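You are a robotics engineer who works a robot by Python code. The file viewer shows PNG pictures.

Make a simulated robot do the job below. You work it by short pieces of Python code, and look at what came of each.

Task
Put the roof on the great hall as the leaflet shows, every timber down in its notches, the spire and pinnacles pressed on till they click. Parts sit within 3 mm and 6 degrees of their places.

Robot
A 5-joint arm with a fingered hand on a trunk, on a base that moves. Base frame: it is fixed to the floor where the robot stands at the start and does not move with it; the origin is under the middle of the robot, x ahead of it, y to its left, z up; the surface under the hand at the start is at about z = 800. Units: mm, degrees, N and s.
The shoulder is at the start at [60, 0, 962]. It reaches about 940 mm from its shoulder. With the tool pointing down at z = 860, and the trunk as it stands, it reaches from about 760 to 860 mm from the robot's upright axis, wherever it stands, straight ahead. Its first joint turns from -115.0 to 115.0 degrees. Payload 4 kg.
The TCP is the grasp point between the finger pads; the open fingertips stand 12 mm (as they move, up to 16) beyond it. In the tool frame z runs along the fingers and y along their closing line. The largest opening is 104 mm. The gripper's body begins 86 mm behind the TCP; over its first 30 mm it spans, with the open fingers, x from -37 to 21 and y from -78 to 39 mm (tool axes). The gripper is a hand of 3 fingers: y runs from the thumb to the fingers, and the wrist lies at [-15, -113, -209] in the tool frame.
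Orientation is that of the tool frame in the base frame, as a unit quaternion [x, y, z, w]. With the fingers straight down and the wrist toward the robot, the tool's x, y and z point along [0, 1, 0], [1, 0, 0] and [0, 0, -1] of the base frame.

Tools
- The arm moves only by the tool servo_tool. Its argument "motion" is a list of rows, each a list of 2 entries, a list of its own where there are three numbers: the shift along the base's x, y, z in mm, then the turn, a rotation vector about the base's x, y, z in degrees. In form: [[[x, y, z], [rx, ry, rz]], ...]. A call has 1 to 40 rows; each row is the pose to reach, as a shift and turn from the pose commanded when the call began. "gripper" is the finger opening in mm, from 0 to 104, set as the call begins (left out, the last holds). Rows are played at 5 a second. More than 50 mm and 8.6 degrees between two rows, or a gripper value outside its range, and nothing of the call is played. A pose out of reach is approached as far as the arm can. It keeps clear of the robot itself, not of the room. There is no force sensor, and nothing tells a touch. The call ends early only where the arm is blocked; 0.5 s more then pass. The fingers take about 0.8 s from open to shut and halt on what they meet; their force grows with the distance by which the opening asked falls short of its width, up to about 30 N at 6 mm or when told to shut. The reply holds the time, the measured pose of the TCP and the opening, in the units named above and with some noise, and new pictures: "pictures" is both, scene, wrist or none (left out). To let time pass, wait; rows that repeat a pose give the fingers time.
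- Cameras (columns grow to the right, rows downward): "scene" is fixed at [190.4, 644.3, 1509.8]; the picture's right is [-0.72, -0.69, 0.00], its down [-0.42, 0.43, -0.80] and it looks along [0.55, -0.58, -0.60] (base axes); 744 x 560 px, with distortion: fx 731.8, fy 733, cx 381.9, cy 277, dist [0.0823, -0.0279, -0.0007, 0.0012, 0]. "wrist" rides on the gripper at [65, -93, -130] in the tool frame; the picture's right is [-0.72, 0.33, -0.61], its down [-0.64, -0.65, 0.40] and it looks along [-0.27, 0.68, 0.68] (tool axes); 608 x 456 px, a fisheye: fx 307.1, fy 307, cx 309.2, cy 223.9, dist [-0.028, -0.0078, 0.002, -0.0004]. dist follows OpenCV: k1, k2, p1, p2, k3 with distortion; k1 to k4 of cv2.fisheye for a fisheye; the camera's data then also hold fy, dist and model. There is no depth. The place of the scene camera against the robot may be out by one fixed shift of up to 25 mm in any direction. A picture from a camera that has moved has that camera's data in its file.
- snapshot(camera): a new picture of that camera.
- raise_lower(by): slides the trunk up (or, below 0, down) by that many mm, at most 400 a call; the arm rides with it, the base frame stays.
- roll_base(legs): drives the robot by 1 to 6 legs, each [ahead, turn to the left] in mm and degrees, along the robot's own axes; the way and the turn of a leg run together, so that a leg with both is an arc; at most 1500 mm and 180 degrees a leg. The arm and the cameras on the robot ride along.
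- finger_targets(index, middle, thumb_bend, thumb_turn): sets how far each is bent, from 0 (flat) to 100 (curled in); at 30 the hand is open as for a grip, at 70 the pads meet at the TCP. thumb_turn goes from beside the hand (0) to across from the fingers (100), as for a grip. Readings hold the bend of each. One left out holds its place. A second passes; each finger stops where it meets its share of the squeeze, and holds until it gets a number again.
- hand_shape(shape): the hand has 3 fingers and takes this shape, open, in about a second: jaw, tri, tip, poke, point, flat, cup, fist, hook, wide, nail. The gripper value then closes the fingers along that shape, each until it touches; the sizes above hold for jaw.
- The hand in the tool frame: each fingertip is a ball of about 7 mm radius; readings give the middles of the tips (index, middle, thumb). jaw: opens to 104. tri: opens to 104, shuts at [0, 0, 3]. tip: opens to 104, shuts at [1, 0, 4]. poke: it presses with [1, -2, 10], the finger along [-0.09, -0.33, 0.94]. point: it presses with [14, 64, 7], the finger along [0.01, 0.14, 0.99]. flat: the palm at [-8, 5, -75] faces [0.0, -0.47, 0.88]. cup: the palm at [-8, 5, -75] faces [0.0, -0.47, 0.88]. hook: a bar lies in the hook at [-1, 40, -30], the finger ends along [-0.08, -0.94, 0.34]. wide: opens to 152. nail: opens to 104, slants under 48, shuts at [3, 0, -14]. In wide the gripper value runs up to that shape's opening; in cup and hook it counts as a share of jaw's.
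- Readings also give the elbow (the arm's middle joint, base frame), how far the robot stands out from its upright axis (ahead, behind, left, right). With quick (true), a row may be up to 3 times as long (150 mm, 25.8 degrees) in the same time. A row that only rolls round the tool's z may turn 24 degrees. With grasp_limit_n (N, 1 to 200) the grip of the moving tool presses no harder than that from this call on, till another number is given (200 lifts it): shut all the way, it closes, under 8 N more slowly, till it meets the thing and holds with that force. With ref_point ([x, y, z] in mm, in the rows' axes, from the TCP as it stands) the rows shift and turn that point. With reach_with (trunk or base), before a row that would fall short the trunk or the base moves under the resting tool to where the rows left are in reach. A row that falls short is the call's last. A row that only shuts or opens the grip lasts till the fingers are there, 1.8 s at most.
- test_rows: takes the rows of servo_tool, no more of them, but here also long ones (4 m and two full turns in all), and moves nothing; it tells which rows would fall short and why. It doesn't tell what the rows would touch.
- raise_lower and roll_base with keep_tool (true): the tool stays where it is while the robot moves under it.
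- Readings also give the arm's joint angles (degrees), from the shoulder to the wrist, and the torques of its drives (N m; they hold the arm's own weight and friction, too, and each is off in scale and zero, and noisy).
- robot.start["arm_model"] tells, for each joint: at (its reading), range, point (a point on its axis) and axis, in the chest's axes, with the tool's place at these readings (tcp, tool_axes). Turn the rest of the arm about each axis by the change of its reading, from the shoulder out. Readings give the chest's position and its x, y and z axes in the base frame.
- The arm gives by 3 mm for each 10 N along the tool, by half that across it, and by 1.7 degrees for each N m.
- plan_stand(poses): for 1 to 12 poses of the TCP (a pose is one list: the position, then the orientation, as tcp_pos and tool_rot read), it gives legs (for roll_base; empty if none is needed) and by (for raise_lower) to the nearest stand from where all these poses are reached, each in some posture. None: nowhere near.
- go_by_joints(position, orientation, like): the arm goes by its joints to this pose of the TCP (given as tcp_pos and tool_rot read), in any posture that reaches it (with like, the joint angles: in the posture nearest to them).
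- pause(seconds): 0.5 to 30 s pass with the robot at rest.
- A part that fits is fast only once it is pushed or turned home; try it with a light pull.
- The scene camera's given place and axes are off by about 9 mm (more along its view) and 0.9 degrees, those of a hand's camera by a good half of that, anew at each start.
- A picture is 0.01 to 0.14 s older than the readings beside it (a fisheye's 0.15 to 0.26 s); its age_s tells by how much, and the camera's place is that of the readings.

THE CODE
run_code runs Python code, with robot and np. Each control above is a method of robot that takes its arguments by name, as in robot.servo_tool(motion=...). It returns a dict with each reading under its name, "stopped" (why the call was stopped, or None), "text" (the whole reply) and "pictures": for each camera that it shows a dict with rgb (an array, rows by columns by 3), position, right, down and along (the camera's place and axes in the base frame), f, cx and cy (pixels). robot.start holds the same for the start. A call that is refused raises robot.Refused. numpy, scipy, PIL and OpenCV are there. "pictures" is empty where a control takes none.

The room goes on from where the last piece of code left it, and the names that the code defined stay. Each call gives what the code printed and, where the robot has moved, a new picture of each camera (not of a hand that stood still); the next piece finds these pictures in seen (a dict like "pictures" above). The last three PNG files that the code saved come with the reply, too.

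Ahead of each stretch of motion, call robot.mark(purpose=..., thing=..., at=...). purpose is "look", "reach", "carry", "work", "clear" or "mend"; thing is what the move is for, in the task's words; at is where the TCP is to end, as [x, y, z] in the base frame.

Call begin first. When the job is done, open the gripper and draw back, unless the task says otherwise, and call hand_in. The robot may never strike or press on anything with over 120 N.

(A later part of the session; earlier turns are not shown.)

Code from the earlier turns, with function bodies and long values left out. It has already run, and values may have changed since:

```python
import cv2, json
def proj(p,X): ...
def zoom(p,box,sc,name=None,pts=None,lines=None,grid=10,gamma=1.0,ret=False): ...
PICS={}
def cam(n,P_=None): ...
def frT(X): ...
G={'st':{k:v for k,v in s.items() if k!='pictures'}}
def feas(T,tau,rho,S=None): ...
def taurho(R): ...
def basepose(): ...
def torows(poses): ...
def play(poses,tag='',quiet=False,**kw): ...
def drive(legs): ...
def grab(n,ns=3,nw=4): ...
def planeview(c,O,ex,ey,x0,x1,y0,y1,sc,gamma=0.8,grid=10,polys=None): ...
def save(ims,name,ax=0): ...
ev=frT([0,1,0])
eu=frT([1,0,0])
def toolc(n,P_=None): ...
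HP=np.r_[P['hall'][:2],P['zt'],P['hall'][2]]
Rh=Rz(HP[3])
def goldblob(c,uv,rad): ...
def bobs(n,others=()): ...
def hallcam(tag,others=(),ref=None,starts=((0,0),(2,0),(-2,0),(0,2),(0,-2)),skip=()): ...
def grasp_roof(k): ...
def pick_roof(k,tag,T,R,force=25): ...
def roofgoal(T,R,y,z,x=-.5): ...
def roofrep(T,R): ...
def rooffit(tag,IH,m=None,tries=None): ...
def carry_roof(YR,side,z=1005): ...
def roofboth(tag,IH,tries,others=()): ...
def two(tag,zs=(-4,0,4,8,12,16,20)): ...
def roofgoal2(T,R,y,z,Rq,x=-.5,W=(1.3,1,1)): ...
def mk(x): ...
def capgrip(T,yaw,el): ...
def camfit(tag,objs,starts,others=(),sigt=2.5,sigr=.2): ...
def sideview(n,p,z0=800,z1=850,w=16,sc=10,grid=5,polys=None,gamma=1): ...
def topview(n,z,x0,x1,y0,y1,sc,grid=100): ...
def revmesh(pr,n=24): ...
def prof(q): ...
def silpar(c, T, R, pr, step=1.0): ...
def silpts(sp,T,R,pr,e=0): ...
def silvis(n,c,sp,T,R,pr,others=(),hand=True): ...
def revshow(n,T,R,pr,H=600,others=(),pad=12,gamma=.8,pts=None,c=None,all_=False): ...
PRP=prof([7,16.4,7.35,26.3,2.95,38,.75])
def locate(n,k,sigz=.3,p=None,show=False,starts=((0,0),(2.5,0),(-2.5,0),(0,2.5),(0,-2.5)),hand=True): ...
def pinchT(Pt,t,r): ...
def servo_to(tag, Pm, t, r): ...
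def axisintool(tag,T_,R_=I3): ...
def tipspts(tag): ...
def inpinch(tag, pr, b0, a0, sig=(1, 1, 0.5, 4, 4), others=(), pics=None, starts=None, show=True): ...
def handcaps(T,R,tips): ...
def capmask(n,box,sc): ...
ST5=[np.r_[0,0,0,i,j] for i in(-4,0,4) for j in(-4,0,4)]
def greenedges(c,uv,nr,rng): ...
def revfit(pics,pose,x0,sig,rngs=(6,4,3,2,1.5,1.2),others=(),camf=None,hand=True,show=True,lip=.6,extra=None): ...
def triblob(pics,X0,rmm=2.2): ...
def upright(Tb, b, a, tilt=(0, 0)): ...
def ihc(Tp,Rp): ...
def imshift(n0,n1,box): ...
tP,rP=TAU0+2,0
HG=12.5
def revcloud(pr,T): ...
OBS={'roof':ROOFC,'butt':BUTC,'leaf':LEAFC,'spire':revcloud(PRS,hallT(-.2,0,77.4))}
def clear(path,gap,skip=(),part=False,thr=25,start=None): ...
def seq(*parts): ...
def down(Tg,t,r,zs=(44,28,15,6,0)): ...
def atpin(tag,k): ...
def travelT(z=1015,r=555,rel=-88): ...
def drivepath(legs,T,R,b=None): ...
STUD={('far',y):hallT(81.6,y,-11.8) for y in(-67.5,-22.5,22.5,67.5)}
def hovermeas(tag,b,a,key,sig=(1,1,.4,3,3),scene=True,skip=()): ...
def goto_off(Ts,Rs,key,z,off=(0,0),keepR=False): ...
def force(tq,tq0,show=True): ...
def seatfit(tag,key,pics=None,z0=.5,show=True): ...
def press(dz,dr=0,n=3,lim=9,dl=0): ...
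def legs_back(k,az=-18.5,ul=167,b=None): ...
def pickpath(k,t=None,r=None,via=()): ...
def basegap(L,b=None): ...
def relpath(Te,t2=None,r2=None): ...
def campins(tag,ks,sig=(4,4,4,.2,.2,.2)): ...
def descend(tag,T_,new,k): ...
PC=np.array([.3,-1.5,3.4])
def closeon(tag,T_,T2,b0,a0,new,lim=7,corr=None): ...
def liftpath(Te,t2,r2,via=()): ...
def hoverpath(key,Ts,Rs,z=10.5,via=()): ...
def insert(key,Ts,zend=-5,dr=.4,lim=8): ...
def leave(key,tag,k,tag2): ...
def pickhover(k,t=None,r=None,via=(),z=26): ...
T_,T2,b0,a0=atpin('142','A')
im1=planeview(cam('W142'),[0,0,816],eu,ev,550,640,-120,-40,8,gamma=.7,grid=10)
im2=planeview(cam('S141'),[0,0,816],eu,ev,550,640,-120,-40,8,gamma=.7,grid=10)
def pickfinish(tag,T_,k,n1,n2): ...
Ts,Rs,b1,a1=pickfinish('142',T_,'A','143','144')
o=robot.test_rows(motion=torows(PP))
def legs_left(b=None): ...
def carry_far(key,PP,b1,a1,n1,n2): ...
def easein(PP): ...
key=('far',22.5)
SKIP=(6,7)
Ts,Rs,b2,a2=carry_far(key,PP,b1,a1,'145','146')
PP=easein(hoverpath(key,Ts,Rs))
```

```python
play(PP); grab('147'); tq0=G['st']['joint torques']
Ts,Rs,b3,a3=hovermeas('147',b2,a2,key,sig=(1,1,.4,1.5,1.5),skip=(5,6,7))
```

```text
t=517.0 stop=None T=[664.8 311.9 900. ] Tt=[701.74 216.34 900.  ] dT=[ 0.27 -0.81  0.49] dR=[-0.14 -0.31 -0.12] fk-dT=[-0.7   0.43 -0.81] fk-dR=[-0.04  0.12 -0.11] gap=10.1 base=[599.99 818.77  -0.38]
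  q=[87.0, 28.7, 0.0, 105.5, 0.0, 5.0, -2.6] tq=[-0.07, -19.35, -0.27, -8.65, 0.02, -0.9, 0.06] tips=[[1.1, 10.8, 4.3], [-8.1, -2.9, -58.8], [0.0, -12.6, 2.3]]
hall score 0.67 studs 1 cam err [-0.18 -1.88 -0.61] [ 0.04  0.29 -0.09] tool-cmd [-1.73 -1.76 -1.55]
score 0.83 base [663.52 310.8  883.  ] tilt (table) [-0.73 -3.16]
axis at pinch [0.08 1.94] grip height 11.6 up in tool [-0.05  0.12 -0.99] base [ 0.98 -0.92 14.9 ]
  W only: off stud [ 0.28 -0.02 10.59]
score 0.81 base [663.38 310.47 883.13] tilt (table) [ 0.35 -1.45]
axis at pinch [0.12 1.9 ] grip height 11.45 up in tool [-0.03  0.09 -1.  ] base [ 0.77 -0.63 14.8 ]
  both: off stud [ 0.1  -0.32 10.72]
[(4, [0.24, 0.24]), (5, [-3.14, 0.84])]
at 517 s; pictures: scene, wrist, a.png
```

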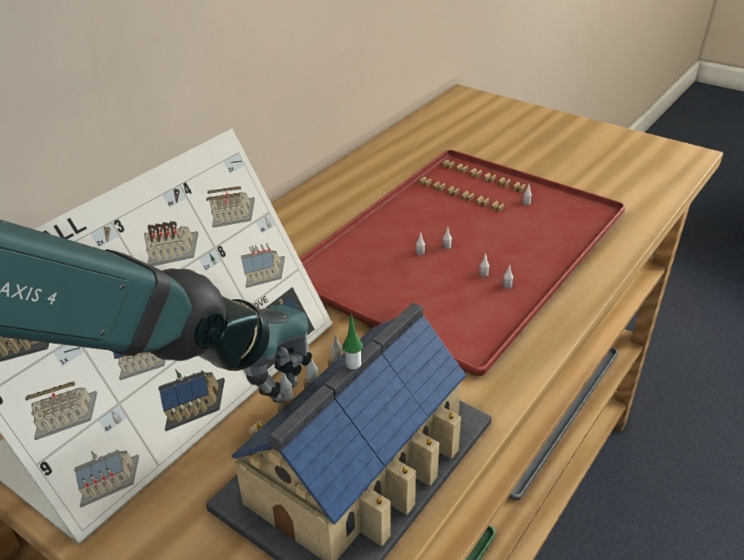

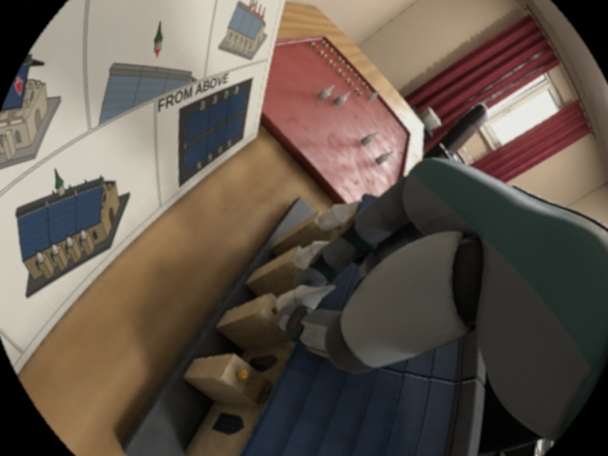

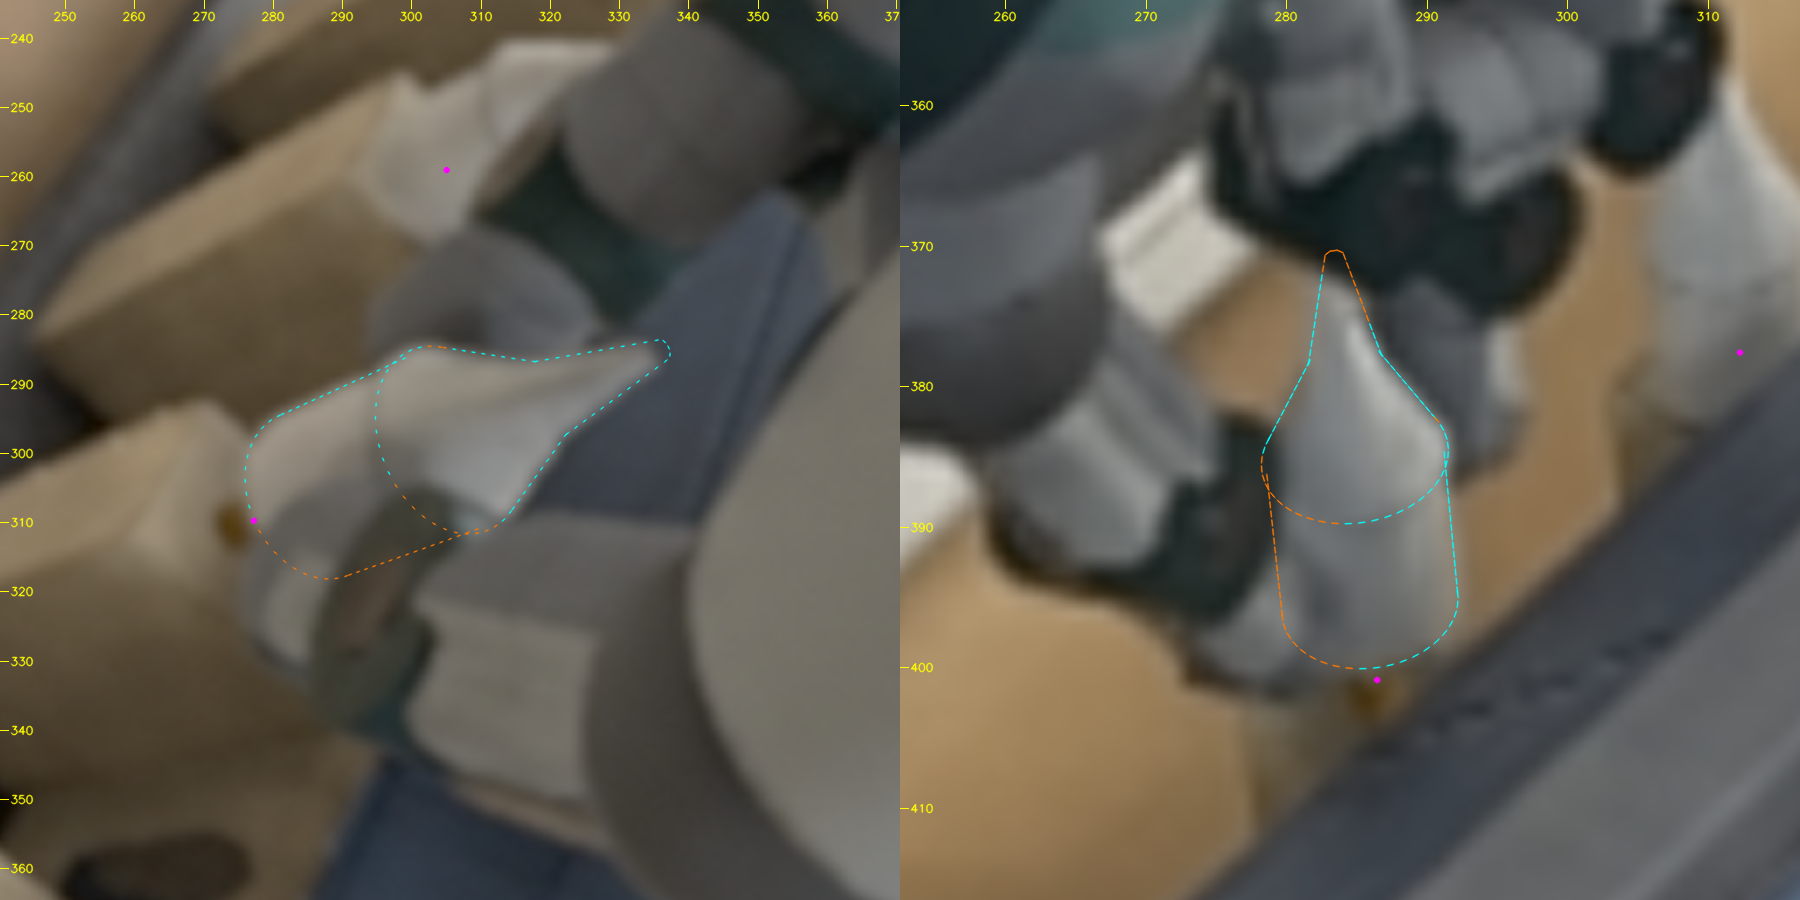

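```python
def press_and_try(key,Ts,n1,n2,skip,dr=.2,back=8.3):
    f=insert(key,Ts,dr=dr); grab(n1); hallcam(n1,skip=skip); o=seatfit(n1,key)
    save([revshow('W'+n1,STUD[key],Rh,PRP,H=700,pad=25,gamma=.6),revshow('S'+n1,STUD[key],Rh,PRP,H=700,pad=15,all_=True)],'a.png',1)
    assert o[-1][2]<1.2 and 6<f[0]<16, 'not seated'
    f=press(-back*(f[0]+4)/14.4,0,n=3,lim=8); grab(n2); hallcam(n2,skip=skip); o2=seatfit(n2,key); print('HOLDS' if f[0]<-2 and o2[-1][2]-o[-1][2]<.5 else 'CHECK')
press_and_try(key,Ts,'148','149',(5,6,7))
```

```text
t=518.6 stop=None T=[664.  313.1 887. ] Tt=[701.11 217.64 887.  ] dT=[-0.43  0.27  3.21] dR=[-0.27 -0.21 -0.13] fk-dT=[ 0.36 -1.38 -0.91] fk-dR=[-0.15 -0.04 -0.02] gap=10.7 base=[599.11 818.99  -0.39]
  q=[86.9, 30.1, 0.0, 105.8, 0.0, 3.1, -2.6] tq=[0.34, -14.26, -0.35, -5.99, 0.03, -0.1, -0.05] tips=[[0.4, 10.5, 4.7], [-8.1, -2.9, -58.8], [0.0, -12.6, 2.3]]
force on hand: up 8.3  outward -0.6  left 0.7 res [-0.19  0.49 -0.05]
hall score 0.69 studs 1 cam err [-0.46 -0.48 -0.48] [ 0.05  0.22 -0.08] tool-cmd [-1.56 -2.36  2.45]
['W148'] [ 0.18  0.    0.22 -0.37 -0.23] 0.79
['S148'] [0.01 0.01 0.75 0.01 0.1 ] 0.89
['W148', 'S148'] [ 0.18  0.01  0.26 -0.18 -0.29] 0.81
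t=519.5 stop=None T=[662.9 311.6 888.4] Tt=[699.82 216.31 888.4 ] dT=[-1.53 -1.23 -2.49] dR=[-0.04 -0.18 -0.21] fk-dT=[ 1.4  -0.17 -1.15] fk-dR=[ 0.08  0.03 -0.01] gap=10.7 base=[599.12 816.87  -0.39]
  q=[86.9, 29.8, 0.0, 105.8, 0.0, 3.8, -2.6] tq=[0.23, -22.77, -0.39, -10.86, 0.03, -1.3, 0.05] tips=[[0.9, 11.5, 3.7], [-8.1, -2.9, -58.8], [0.0, -12.6, 2.3]]
force on hand: up -6.2  outward 1.3  left 0.5 res [-0.09  0.23 -0.02]
hall score 0.7 studs 1 cam err [-1.48  0.2  -1.65] [-0.01  0.21 -0.17] tool-cmd [-1.68 -2.22 -3.91]
['W149'] [ 0.14  0.02  0.26 -0.31 -0.06] 0.82
['S149'] [-0.02 -0.02  0.21  0.32 -0.29] 0.84
['W149', 'S149'] [ 0.09 -0.04  0.07  0.32 -0.46] 0.82
HOLDS
at 520 s; pictures: scene, wrist, a.png
```

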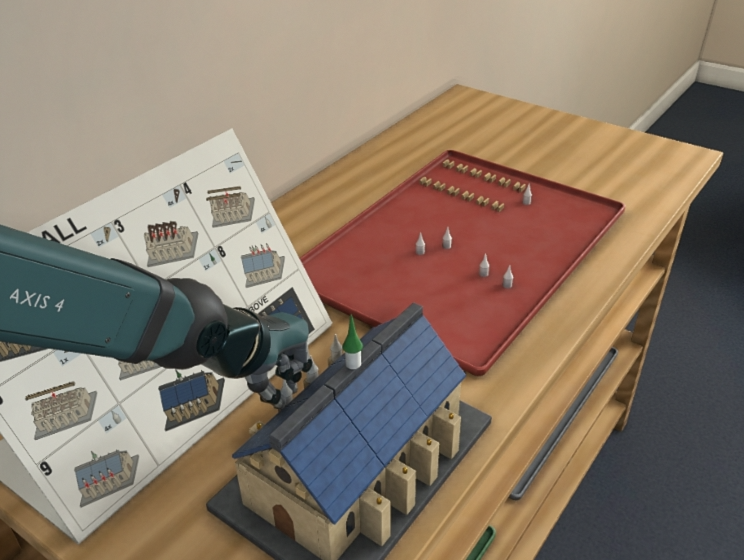

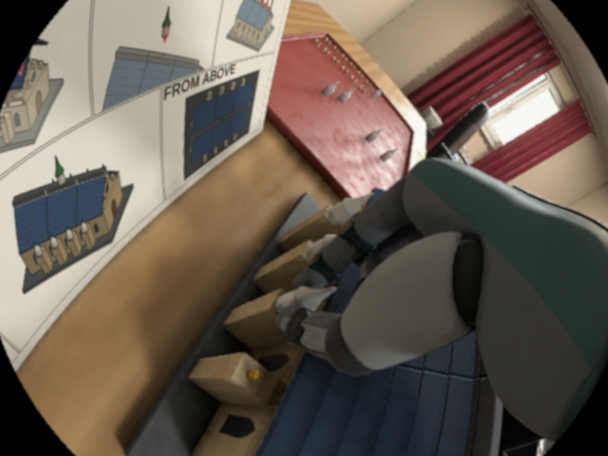

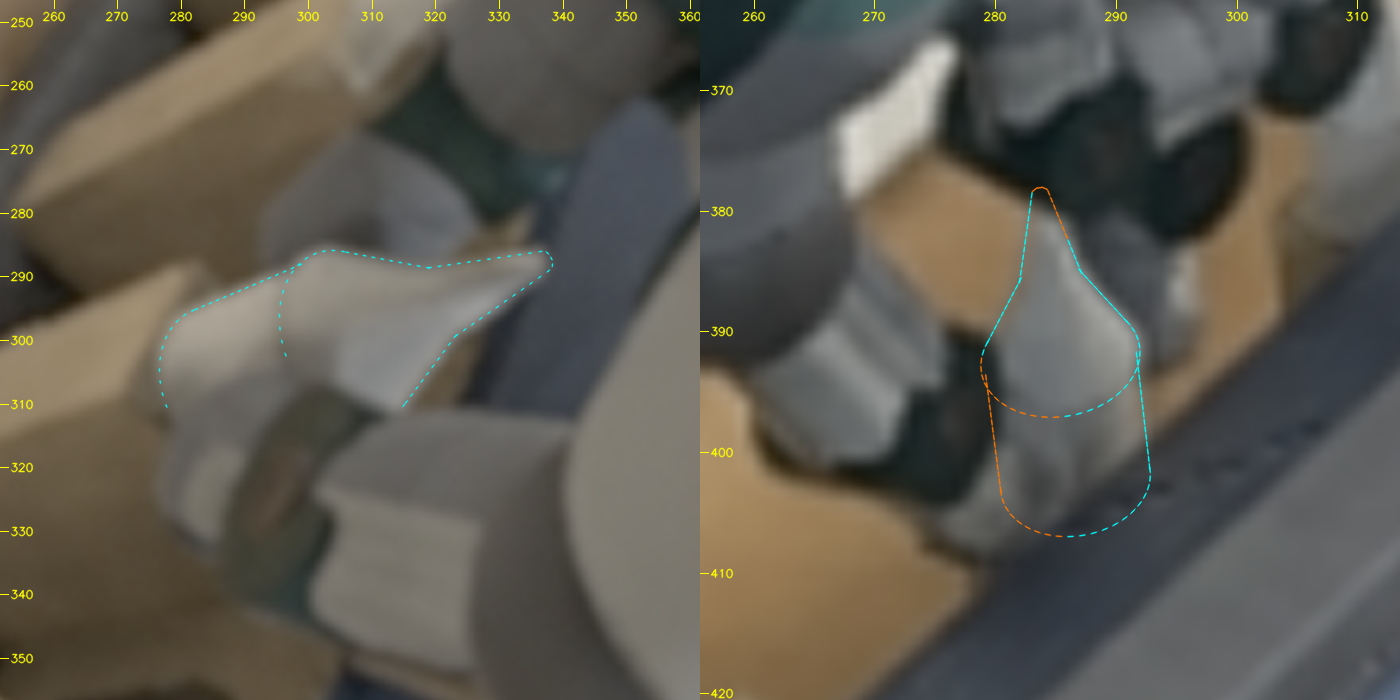

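```python
leave(key,'150','E','151')
PP=pickhover('E'); c=clear(PP,26,thr=60); o=robot.test_rows(motion=torows(PP)); print(o['text'][:100],len(PP))
clear([(PP[-1][0]-[0,0,26],PP[-1][1])],26,start=PP[-1])
assert 'every row' in o['text'] and min(v[0] for v in c.values())>8
play(PP); grab('152'); T_,T2,b0,a0=atpin('152','E'); print(locate('W152','E',sigz=8,p=T_))
```

```text
{'roof': (3.9, 'th1', [702.0, 217.0, 891.0]), 'butt': (10.8, 'ix1', [702.0, 217.0, 891.0]), 'pfar-22.5': (12.6, 'ix1', [702.0, 217.0, 891.0]), 'pfar22.5': (3.0, 'ix1', [702.0, 217.0, 891.0])}
axis to table 356.9
{'spire': (37.4, 'ix2', [627.0, 263.0, 1020.0]), 'roof': (47.0, 'th1', [627.0, 263.0, 1020.0])}
['S150'] [-0.03 -0.03 -0.    0.17 -0.3 ] 0.89
t=530.1 stop=None T=[ 709.2  151.8 1019.8] Tt=[ 723.42   51.62 1019.8 ] dT=[0. 0. 0.] dR=[0.14 0.09 0.17] fk-dT=[1.46 0.02 0.9 ] fk-dR=[-0.14 -0.09 -0.17] gap=25.3 base=[170.83 -48.35  90.14]
  q=[87.6, 11.9, 0.0, 107.5, 0.0, 21.4, 0.0] tq=[1.46, -15.01, -0.4, -10.61, 0.05, -0.77, -0.03] tips=[[-0.8, 20.3, 3.9], [-9.3, -4.3, -47.9], [-0.8, -20.7, 2.7]]
{'E': (10.5, 'th1', [791.0, -196.0, 848.0]), 'D': (35.4, 'th1', [791.0, -196.0, 848.0])}
every row is in reach
fingertips at the last pose, as now bent (base frame): [[832.0, -89.0, 844.0], 12
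{'E': (4.3, 'md2', [791.0, -196.0, 822.0])}
t=532.7 stop=None T=[811.8 -83.4 847.9] Tt=[ 792.29 -195.57  847.9 ] dT=[ 1.15  0.9  -0.05] dR=[-0.04 -0.03  0.  ] fk-dT=[ 1.8  -2.11  0.29] fk-dR=[-0.04 -0.05  0.07] gap=25.3 base=[170.86 -48.86  90.13]
  q=[110.0, 41.7, 0.0, 92.0, 0.0, 7.2, -0.1] tq=[0.44, -22.99, -0.37, -8.83, 0.03, -0.86, 0.02] tips=[[-0.8, 20.3, 3.9], [-9.3, -4.3, -47.9], [-0.8, -20.7, 2.7]]
[807.94 -83.35 806.02] 0.91 [809.04 -84.02 806.  ] 0.94
axis at pinch [ 1.56 -2.58] grip height 37.74 up in tool [-0.    0.04 -1.  ] base [ 1.87 -5.41 41.11]
(array([807.83, -83.22, 806.26]), 0.9154470270221247)
at 533 s; pictures: scene, wrist, a.png
```

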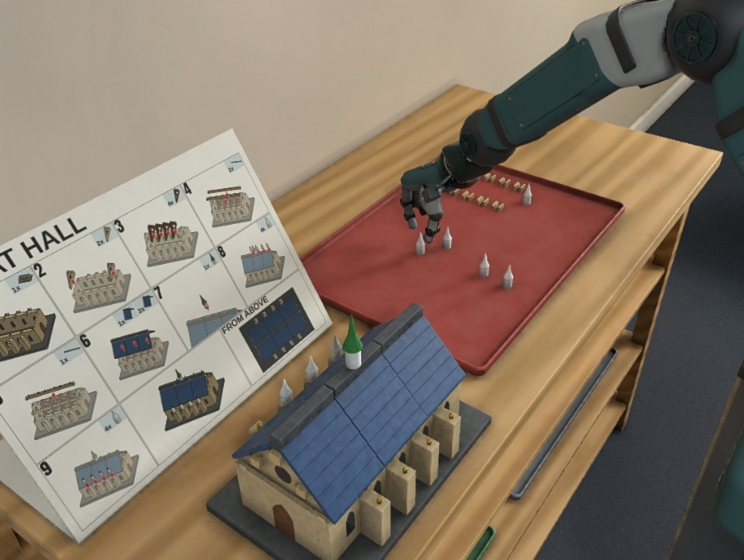

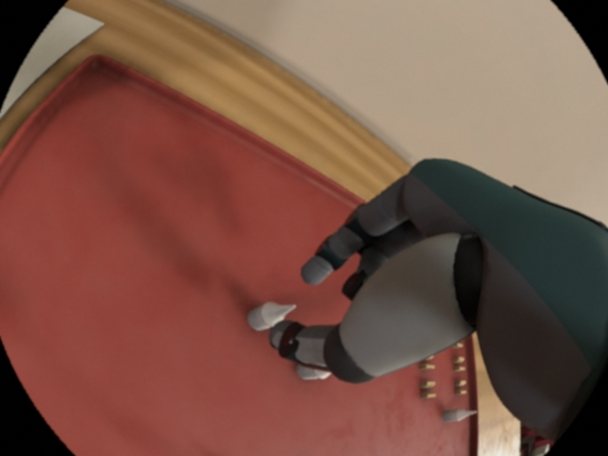

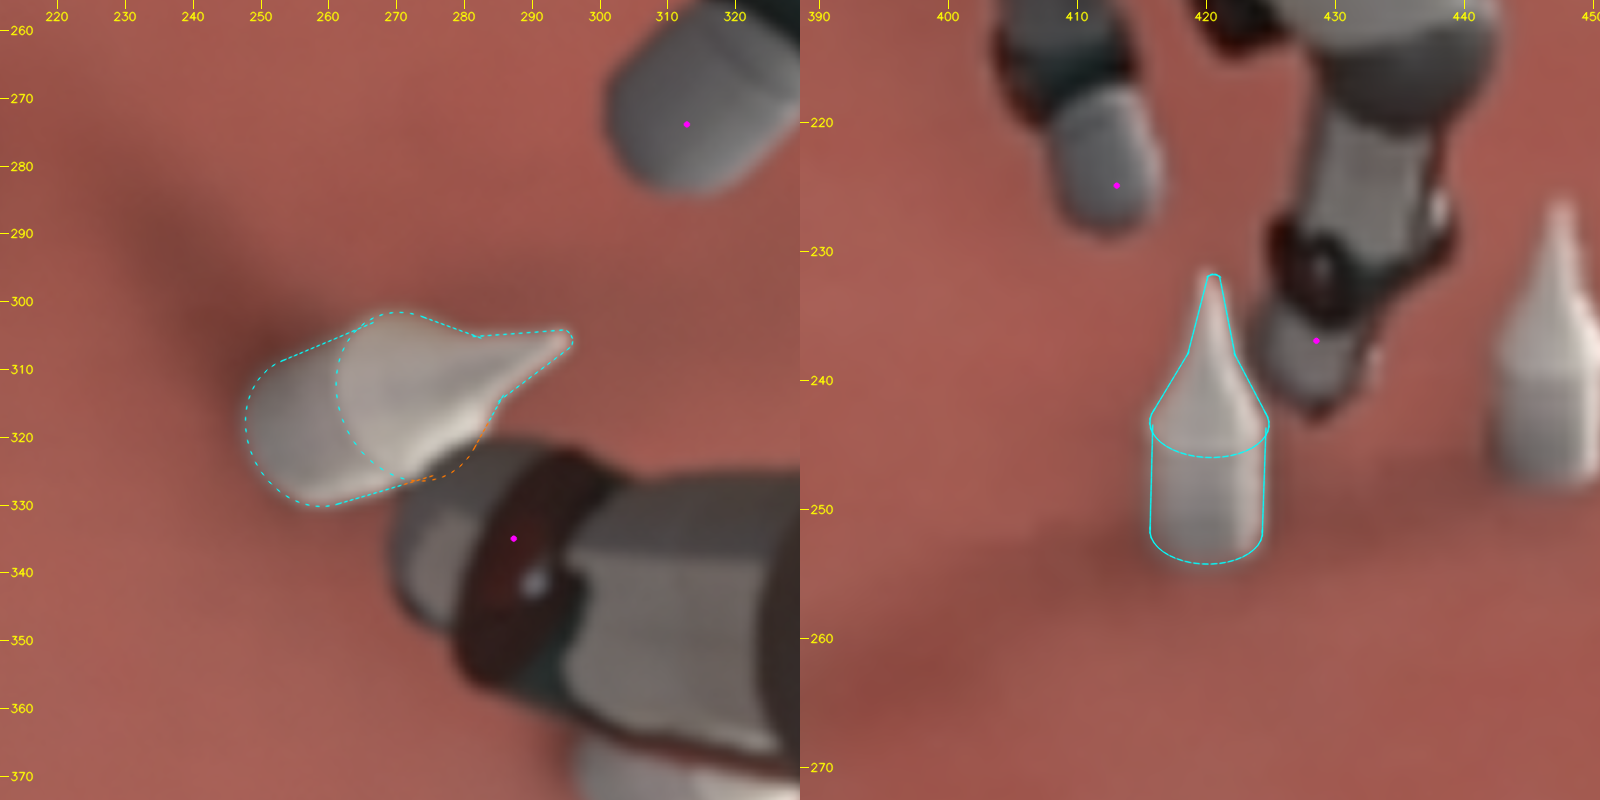

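```python
Ts,Rs,b1,a1=pickfinish('152',T_,'E','153','154')
del OBS['E']; PP=liftpath(travelT(rel=-86,z=1020),tP,rP); clear(PP,12,part=True,thr=60); o=robot.test_rows(motion=torows(PP)); print(o['text'][:30],len(PP))
```

```text
shift [ -2.2    2.05 -26.  ]
t=533.9 stop=None T=[807.9 -82.8 822.8] Tt=[ 788.51 -194.43  822.8 ] dT=[-0.54 -0.55  0.85] dR=[-0.04 -0.03 -0.18] fk-dT=[ 2.06 -0.72  0.38] fk-dR=[0.04 0.03 0.09] gap=25.3 base=[170.86 -48.86  90.13]
  q=[109.9, 43.9, 0.0, 92.9, 0.0, 4.2, 0.0] tq=[0.48, -23.39, -0.26, -8.49, 0.02, -0.86, 0.01] tips=[[-0.8, 20.3, 3.9], [-9.3, -4.3, -47.9], [-0.8, -20.7, 2.7]]
[808.16 -82.33 805.99] 0.89 [809.04 -83.71 806.  ] 0.91
axis at pinch [0.34 0.54] grip height 12.42 up in tool [-0.    0.04 -1.  ] base [ 0.64 -1.4  15.81]
corr None
t=535.0 stop=None T=[807.9 -82.8 822.9] Tt=[ 788.51 -194.43  822.9 ] dT=[-0.54 -0.55  0.95] dR=[-0.04 -0.03 -0.18] fk-dT=[ 2.39 -0.8   0.43] fk-dR=[ 0.02 -0.06  0.09] gap=9.6 base=[170.86 -48.86  90.13]
  q=[109.9, 43.9, 0.0, 92.9, 0.0, 4.1, 0.0] tq=[0.5, -22.46, -0.33, -8.74, 0.02, -0.8, 0.0] tips=[[0.6, 11.0, 4.3], [-8.7, -2.9, -49.4], [0.1, -13.4, 2.1]]
score 0.85 base [808.55 -83.64 805.9 ] tilt (table) [ 1.07 -0.69]
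axis at pinch [0.22 0.21] grip height 12.52 up in tool [-0.01  0.06 -1.  ] base [ 0.59 -2.01 15.89]
{'D': (30.2, 'md2', [789.0, -194.0, 824.0])}
every row is in reach
fingerti 13
at 535 s; pictures: scene, wrist, a.png
```

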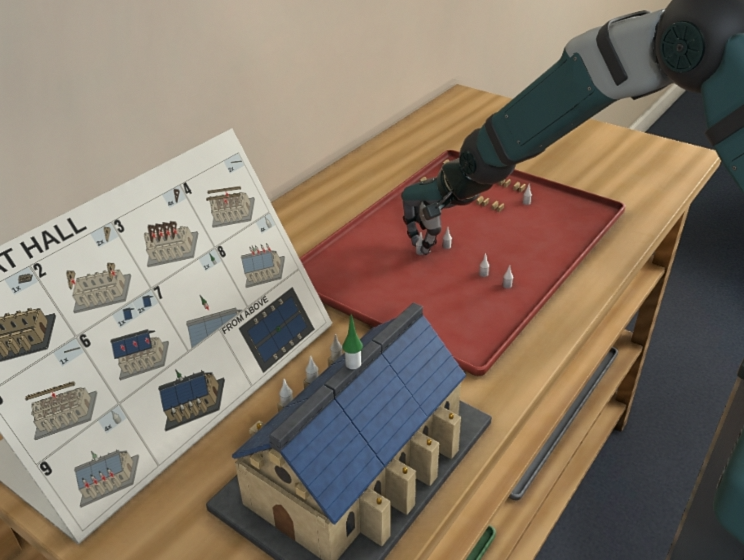

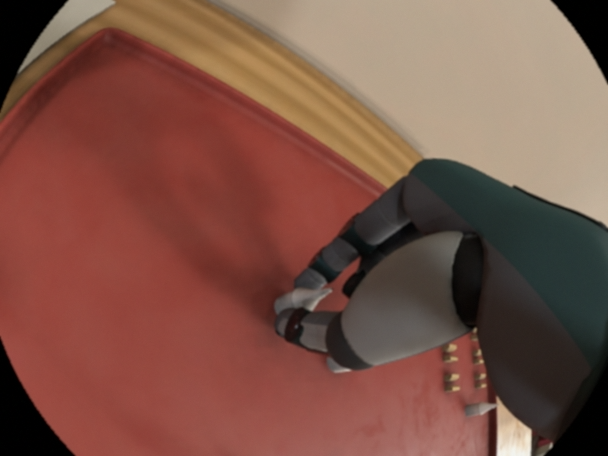

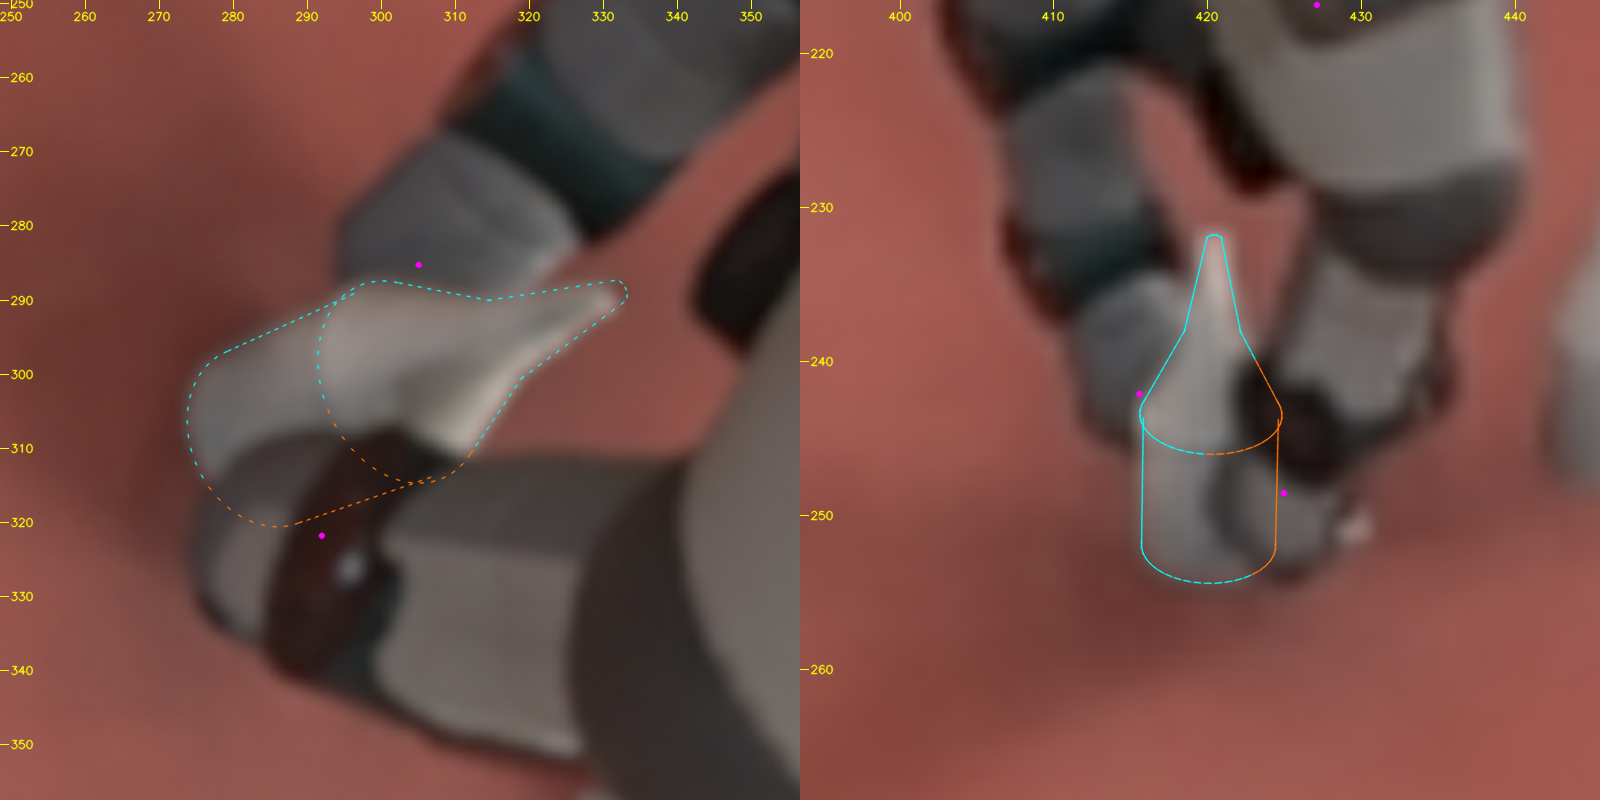

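```python
key=('far',67.5); SKIP=(5,6,7)
Ts,Rs,b2,a2=carry_far(key,PP,b1,a1,'155','156'); PP=easein(hoverpath(key,Ts,Rs))
c=clear(PP,9,part=True); assert min(v[0] for v in c.values())>4 and abs(b2[0])<3
play(PP); grab('157'); tq0=G['st']['joint torques']
Ts,Rs,b3,a3=hovermeas('157',b2,a2,key,sig=(1,1,.4,1.5,1.5),skip=(4,5,6,7))
```

```text
score 0.84 base [ 709.4   151.19 1003.19] tilt (table) [ 3.2  -1.55]
axis at pinch [0.58 1.33] grip height 12.45 up in tool [-0.03  0.09 -1.  ] base [ 1.23 -1.27 15.8 ]
axis to table 357.1
{'roof': (40.2, 'part', [631.0, 269.0, 1020.0]), 'spire': (47.4, 'md3', [631.0, 269.0, 1020.0])}
t=546.0 stop=None T=[ 645.5  360.2 1019.8] Tt=[ 689.35  266.86 1019.8 ] dT=[0. 0. 0.] dR=[-0.06 -0.06  0.02] fk-dT=[-1.13 -0.23  0.96] fk-dR=[ 0.06  0.06 -0.02] gap=10.2 base=[589.54 822.05   0.12]
  q=[87.7, 12.2, 0.0, 107.0, 0.0, 21.9, 0.0] tq=[0.25, -15.05, -0.29, -10.46, 0.02, -0.77, 0.03] tips=[[1.4, 9.5, 4.4], [-8.8, -1.3, -58.5], [0.7, -13.5, 2.8]]
hall score 0.63 studs 2 cam err [-3.2  -0.02 -0.46] [-0.02 -0.25  0.04] tool-cmd [-1.94 -1.06 -1.17]
score 0.78 base [ 645.19  359.8  1003.65] tilt (table) [-1.95 -0.6 ]
axis at pinch [0.89 0.86] grip height 11.58 up in tool [-0.03  0.04 -1.  ] base [ 1.51 -1.12 14.96]
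in hall [ 70.5   73.54 119.44]
hover [701.55 261.04 899.03] 39.44456712142504 -3.1014885141333455
{'roof': (6.0, 'part', [702.0, 261.0, 899.0]), 'butt': (7.5, 'part', [702.0, 261.0, 899.0]), 'pfar22.5': (19.5, 'ix2', [702.0, 261.0, 899.0])}
{'roof': (3.7, 'th1', [701.0, 261.0, 888.0]), 'butt': (4.4, 'ix1', [701.0, 261.0, 888.0]), 'pfar22.5': (16.0, 'md3', [701.0, 261.0, 888.0])}
every row is in reach
fingerti 7
{'roof': (6.0, 'part', [702.0, 261.0, 899.0]), 'butt': (7.5, 'part', [702.0, 261.0, 899.0]), 'pfar22.5': (19.5, 'ix2', [702.0, 261.0, 899.0])}
t=547.9 stop=None T=[658.3 356.6 899.6] Tt=[701.52 261.51 899.6 ] dT=[-0.1   0.47  0.57] dR=[ 0.   -0.06 -0.26] fk-dT=[-1.28 -1.53  1.17] fk-dR=[-0.04  0.04  0.09] gap=10.2 base=[589.54 822.05   0.09]
  q=[86.3, 23.9, 0.0, 112.8, 0.0, 3.8, -3.1] tq=[0.83, -17.63, -0.39, -8.48, 0.03, -0.87, 0.0] tips=[[1.4, 9.5, 4.4], [-8.8, -1.3, -58.5], [0.7, -13.5, 2.8]]
hall score 0.71 studs 0 cam err [-1.29 -0.4   0.74] [-0.06 -0.11  0.03] tool-cmd [-2.32 -2.08  0.17]
score 0.79 base [657.29 354.64 884.25] tilt (table) [0.28 0.46]
axis at pinch [0.98 0.64] grip height 11.48 up in tool [-0.03  0.03 -1.  ] base [ 1.6  -1.25 14.87]
  W only: off stud [ 0.17 -0.74 11.84]
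score 0.77 base [657.33 354.77 884.36] tilt (table) [0.42 0.7 ]
axis at pinch [1.08 0.48] grip height 11.36 up in tool [-0.03  0.03 -1.  ] base [ 1.67 -1.36 14.75]
  both: off stud [ 0.23 -0.62 11.95]
[(4, [-1.92, 1.17])]
at 548 s; pictures: scene, wrist, a.png
```

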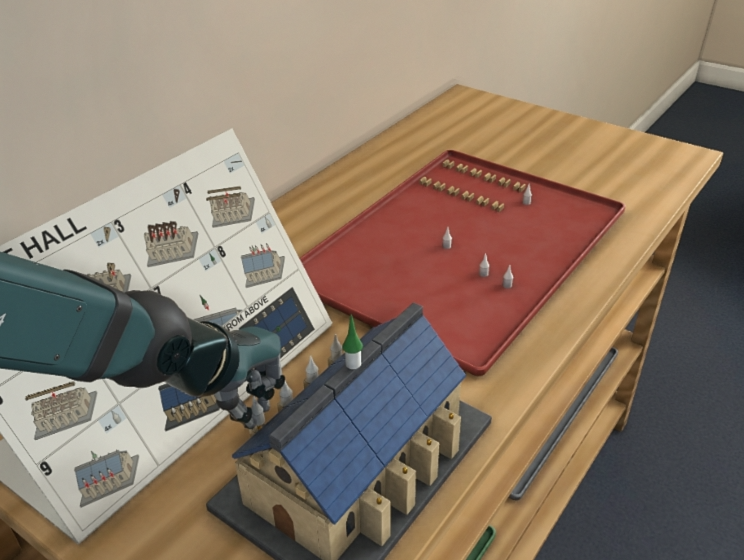

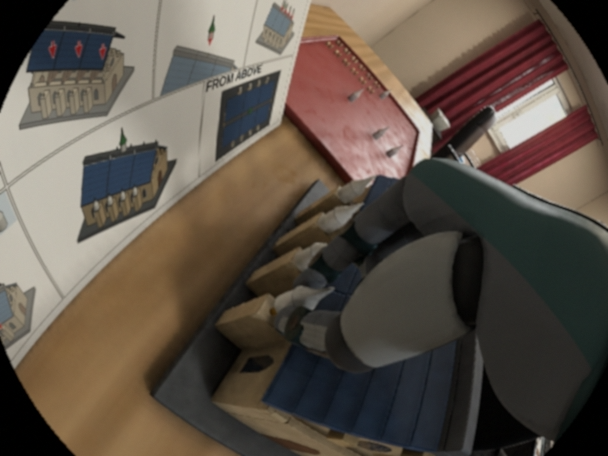

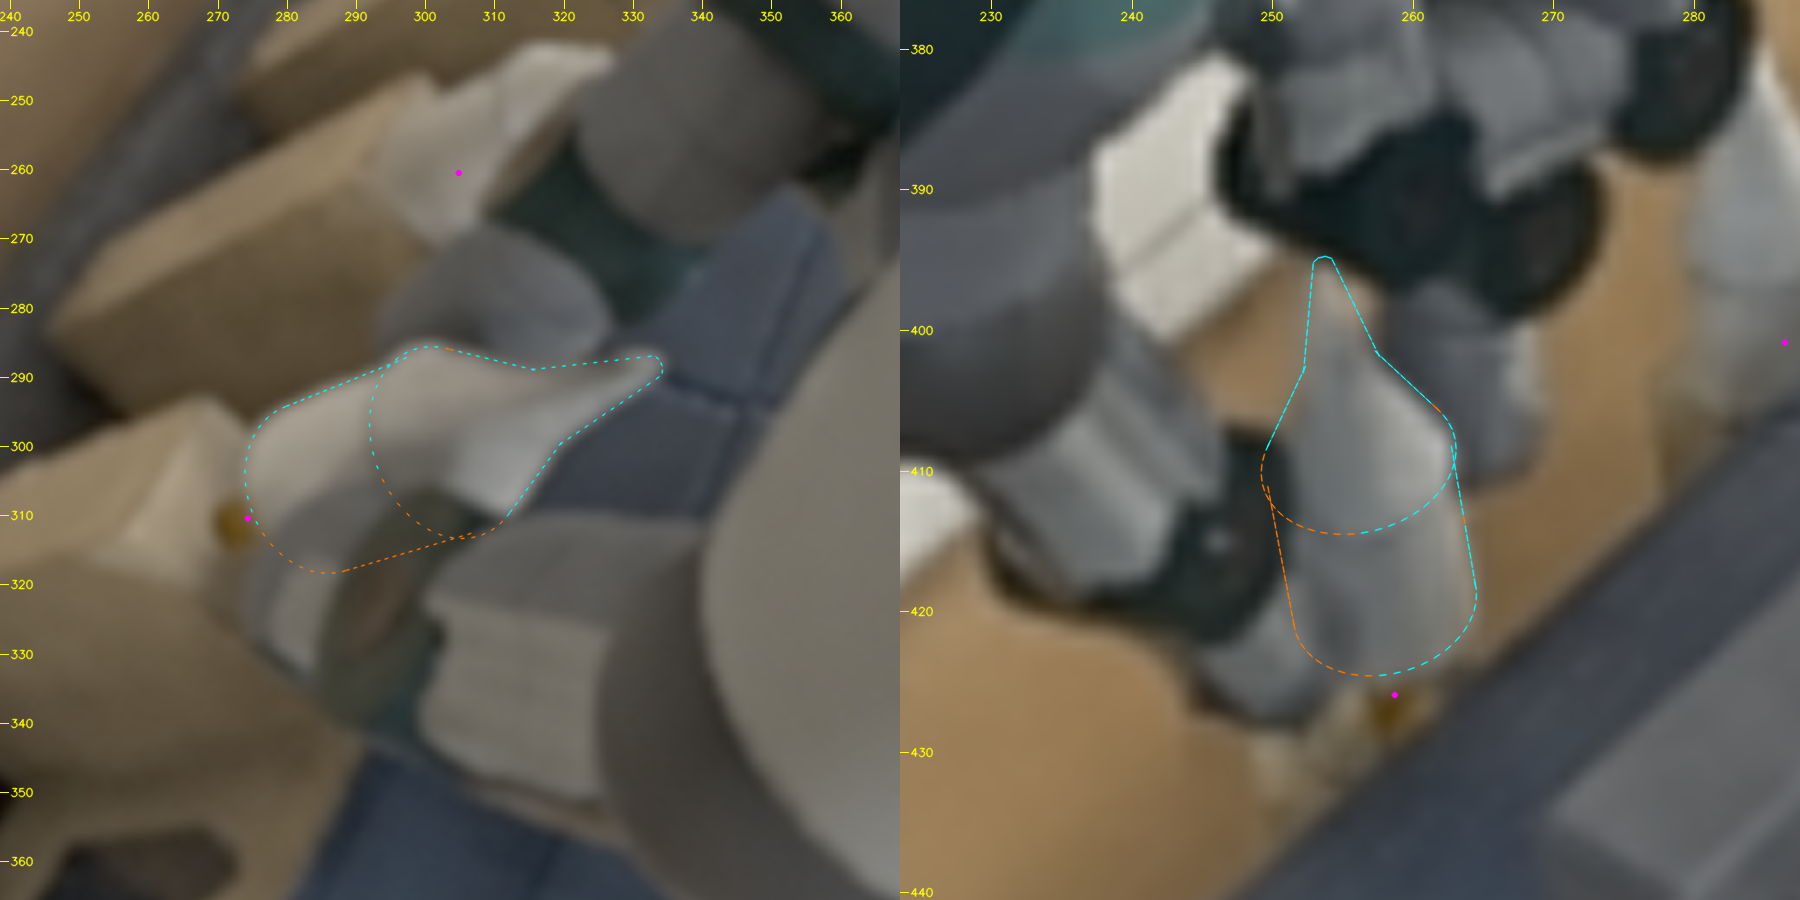

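```python
press_and_try(key,Ts,'158','159',(4,5,6,7),dr=.1,back=7.3)
```

```text
t=549.6 stop=None T=[656.6 356.3 885.7] Tt=[699.8  261.45 885.7 ] dT=[-1.51 -0.32  3.62] dR=[-0.24  0.03 -0.24] fk-dT=[ 1.09 -0.67  0.04] fk-dR=[-0.05 -0.1   0.09] gap=10.0 base=[590.25 822.76   0.09]
  q=[86.3, 25.4, 0.0, 113.3, 0.0, 1.6, -3.1] tq=[0.57, -11.77, -0.36, -4.53, 0.03, 0.19, -0.07] tips=[[1.4, 9.5, 4.4], [-8.8, -1.3, -58.5], [0.3, -11.5, 2.6]]
force on hand: up 10.3  outward 0.1  left -0.5 res [-0.05  0.14 -0.01]
hall score 0.75 studs 0 cam err [-1.49  0.8   0.24] [ 0.04  0.02 -0.01] tool-cmd [-2.53 -1.58  4.09]
['W158'] [ 0.04  0.07  0.52 -0.57 -0.38] 0.83
['S158'] [ 0.01  0.01  0.58  0.24 -0.22] 0.87
['W158', 'S158'] [ 0.01  0.01  0.39 -0.24 -0.6 ] 0.83
t=550.3 stop=None T=[655.6 355.8 889.1] Tt=[698.74 261.1  889.1 ] dT=[-2.51 -0.82 -0.24] dR=[ 0.1   0.08 -0.05] fk-dT=[ 1.87  1.44 -0.68] fk-dR=[ 0.06 -0.04 -0.02] gap=9.5 base=[590.41 822.44   0.09]
  q=[86.3, 25.0, 0.0, 113.3, 0.0, 2.4, -3.1] tq=[0.67, -19.53, -0.34, -9.77, 0.02, -0.88, -0.02] tips=[[1.0, 11.2, 4.5], [-8.8, -1.3, -58.5], [0.3, -11.5, 2.6]]
force on hand: up -4.3  outward 2.1  left -0.3 res [-0.21  0.57 -0.06]
hall score 0.74 studs 0 cam err [-0.63  0.02 -0.92] [ 0.05  0.17 -0.11] tool-cmd [-2.5  -1.46 -2.11]
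['W159'] [ 0.09  0.04  0.51 -0.45 -0.44] 0.84
['S159'] [-0.02 -0.02  0.32  0.22 -0.25] 0.82
['W159', 'S159'] [ 0.03 -0.04  0.32 -0.13 -0.65] 0.83
HOLDS
at 551 s; pictures: scene, wrist, a.png
```

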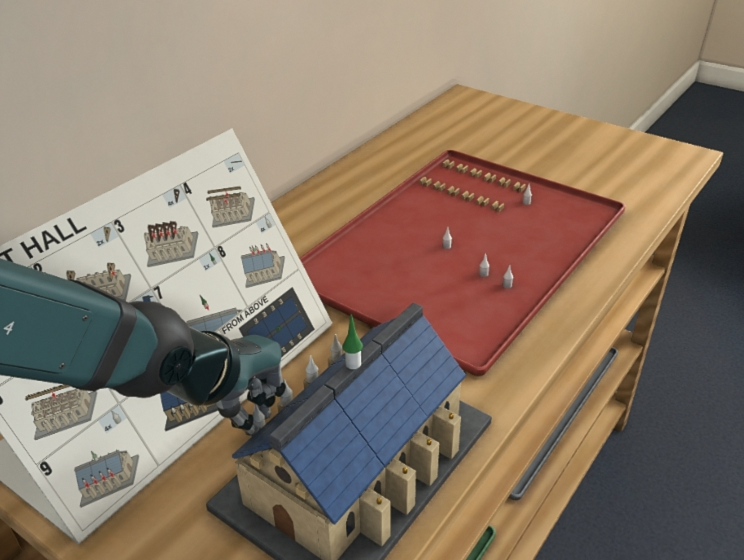

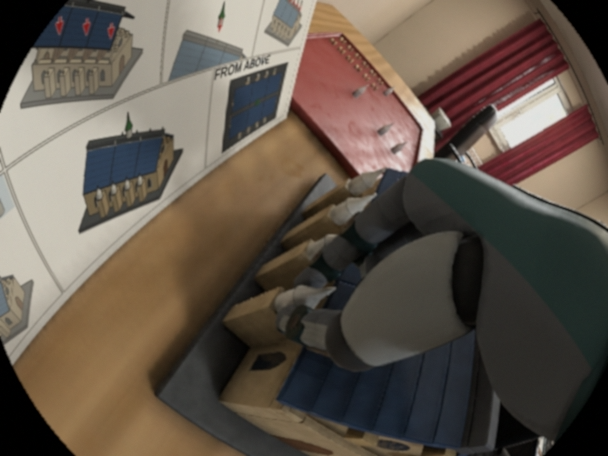

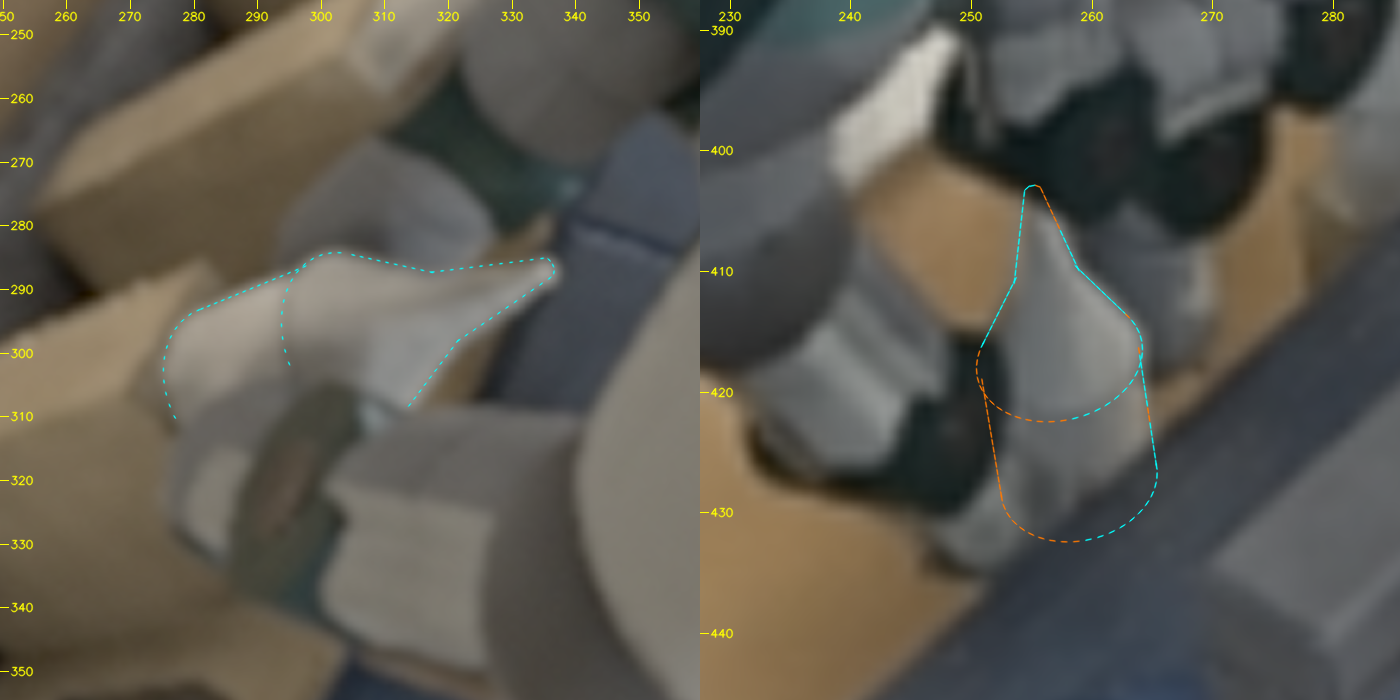

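```python
def toolview(n,box_mm=45,H=600,C=(-8,8,-28),pts=()):
    c=cam(n); Tt_,Rt_=toolc('W'+n[1:]); X=Tt_+Rt_@np.array(C,float); uv=proj(c,X[None])[0]; h=int(box_mm*c['f']/np.linalg.norm(X-c['position']))
    box=(int(uv[0])-h,int(uv[1])-h,int(uv[0])+h,int(uv[1])+h); L=[]
    for Cc,r_,w_ in pts:
        an=np.linspace(0,2*np.pi,40)
        for sx in(-w_,w_): L.append(proj(c,Tt_+(np.array(Cc)+np.c_[np.full(40,sx),r_*np.cos(an),r_*np.sin(an)])@Rt_.T))
    im=cv2.resize(zoom(c,box,H/(2*h),ret=True,gamma=.6,lines=L),(H,H)); cv2.putText(im,n+' %.0f'%PICS['W'+n[1:]]['st']['fingertips'][1][2],(40,50),0,.7,(0,255,0),2); return im
K=[((-10,4,-31),7.5,6)]
save([np.concatenate([toolview(n,pts=K) for n in row],1) for row in(('W142','S142','S129' if 'W129' in PICS else 'S130'),('W112','S112','S146'))],'a.png',0)
```

```text
at 551 s; pictures: a.png
```

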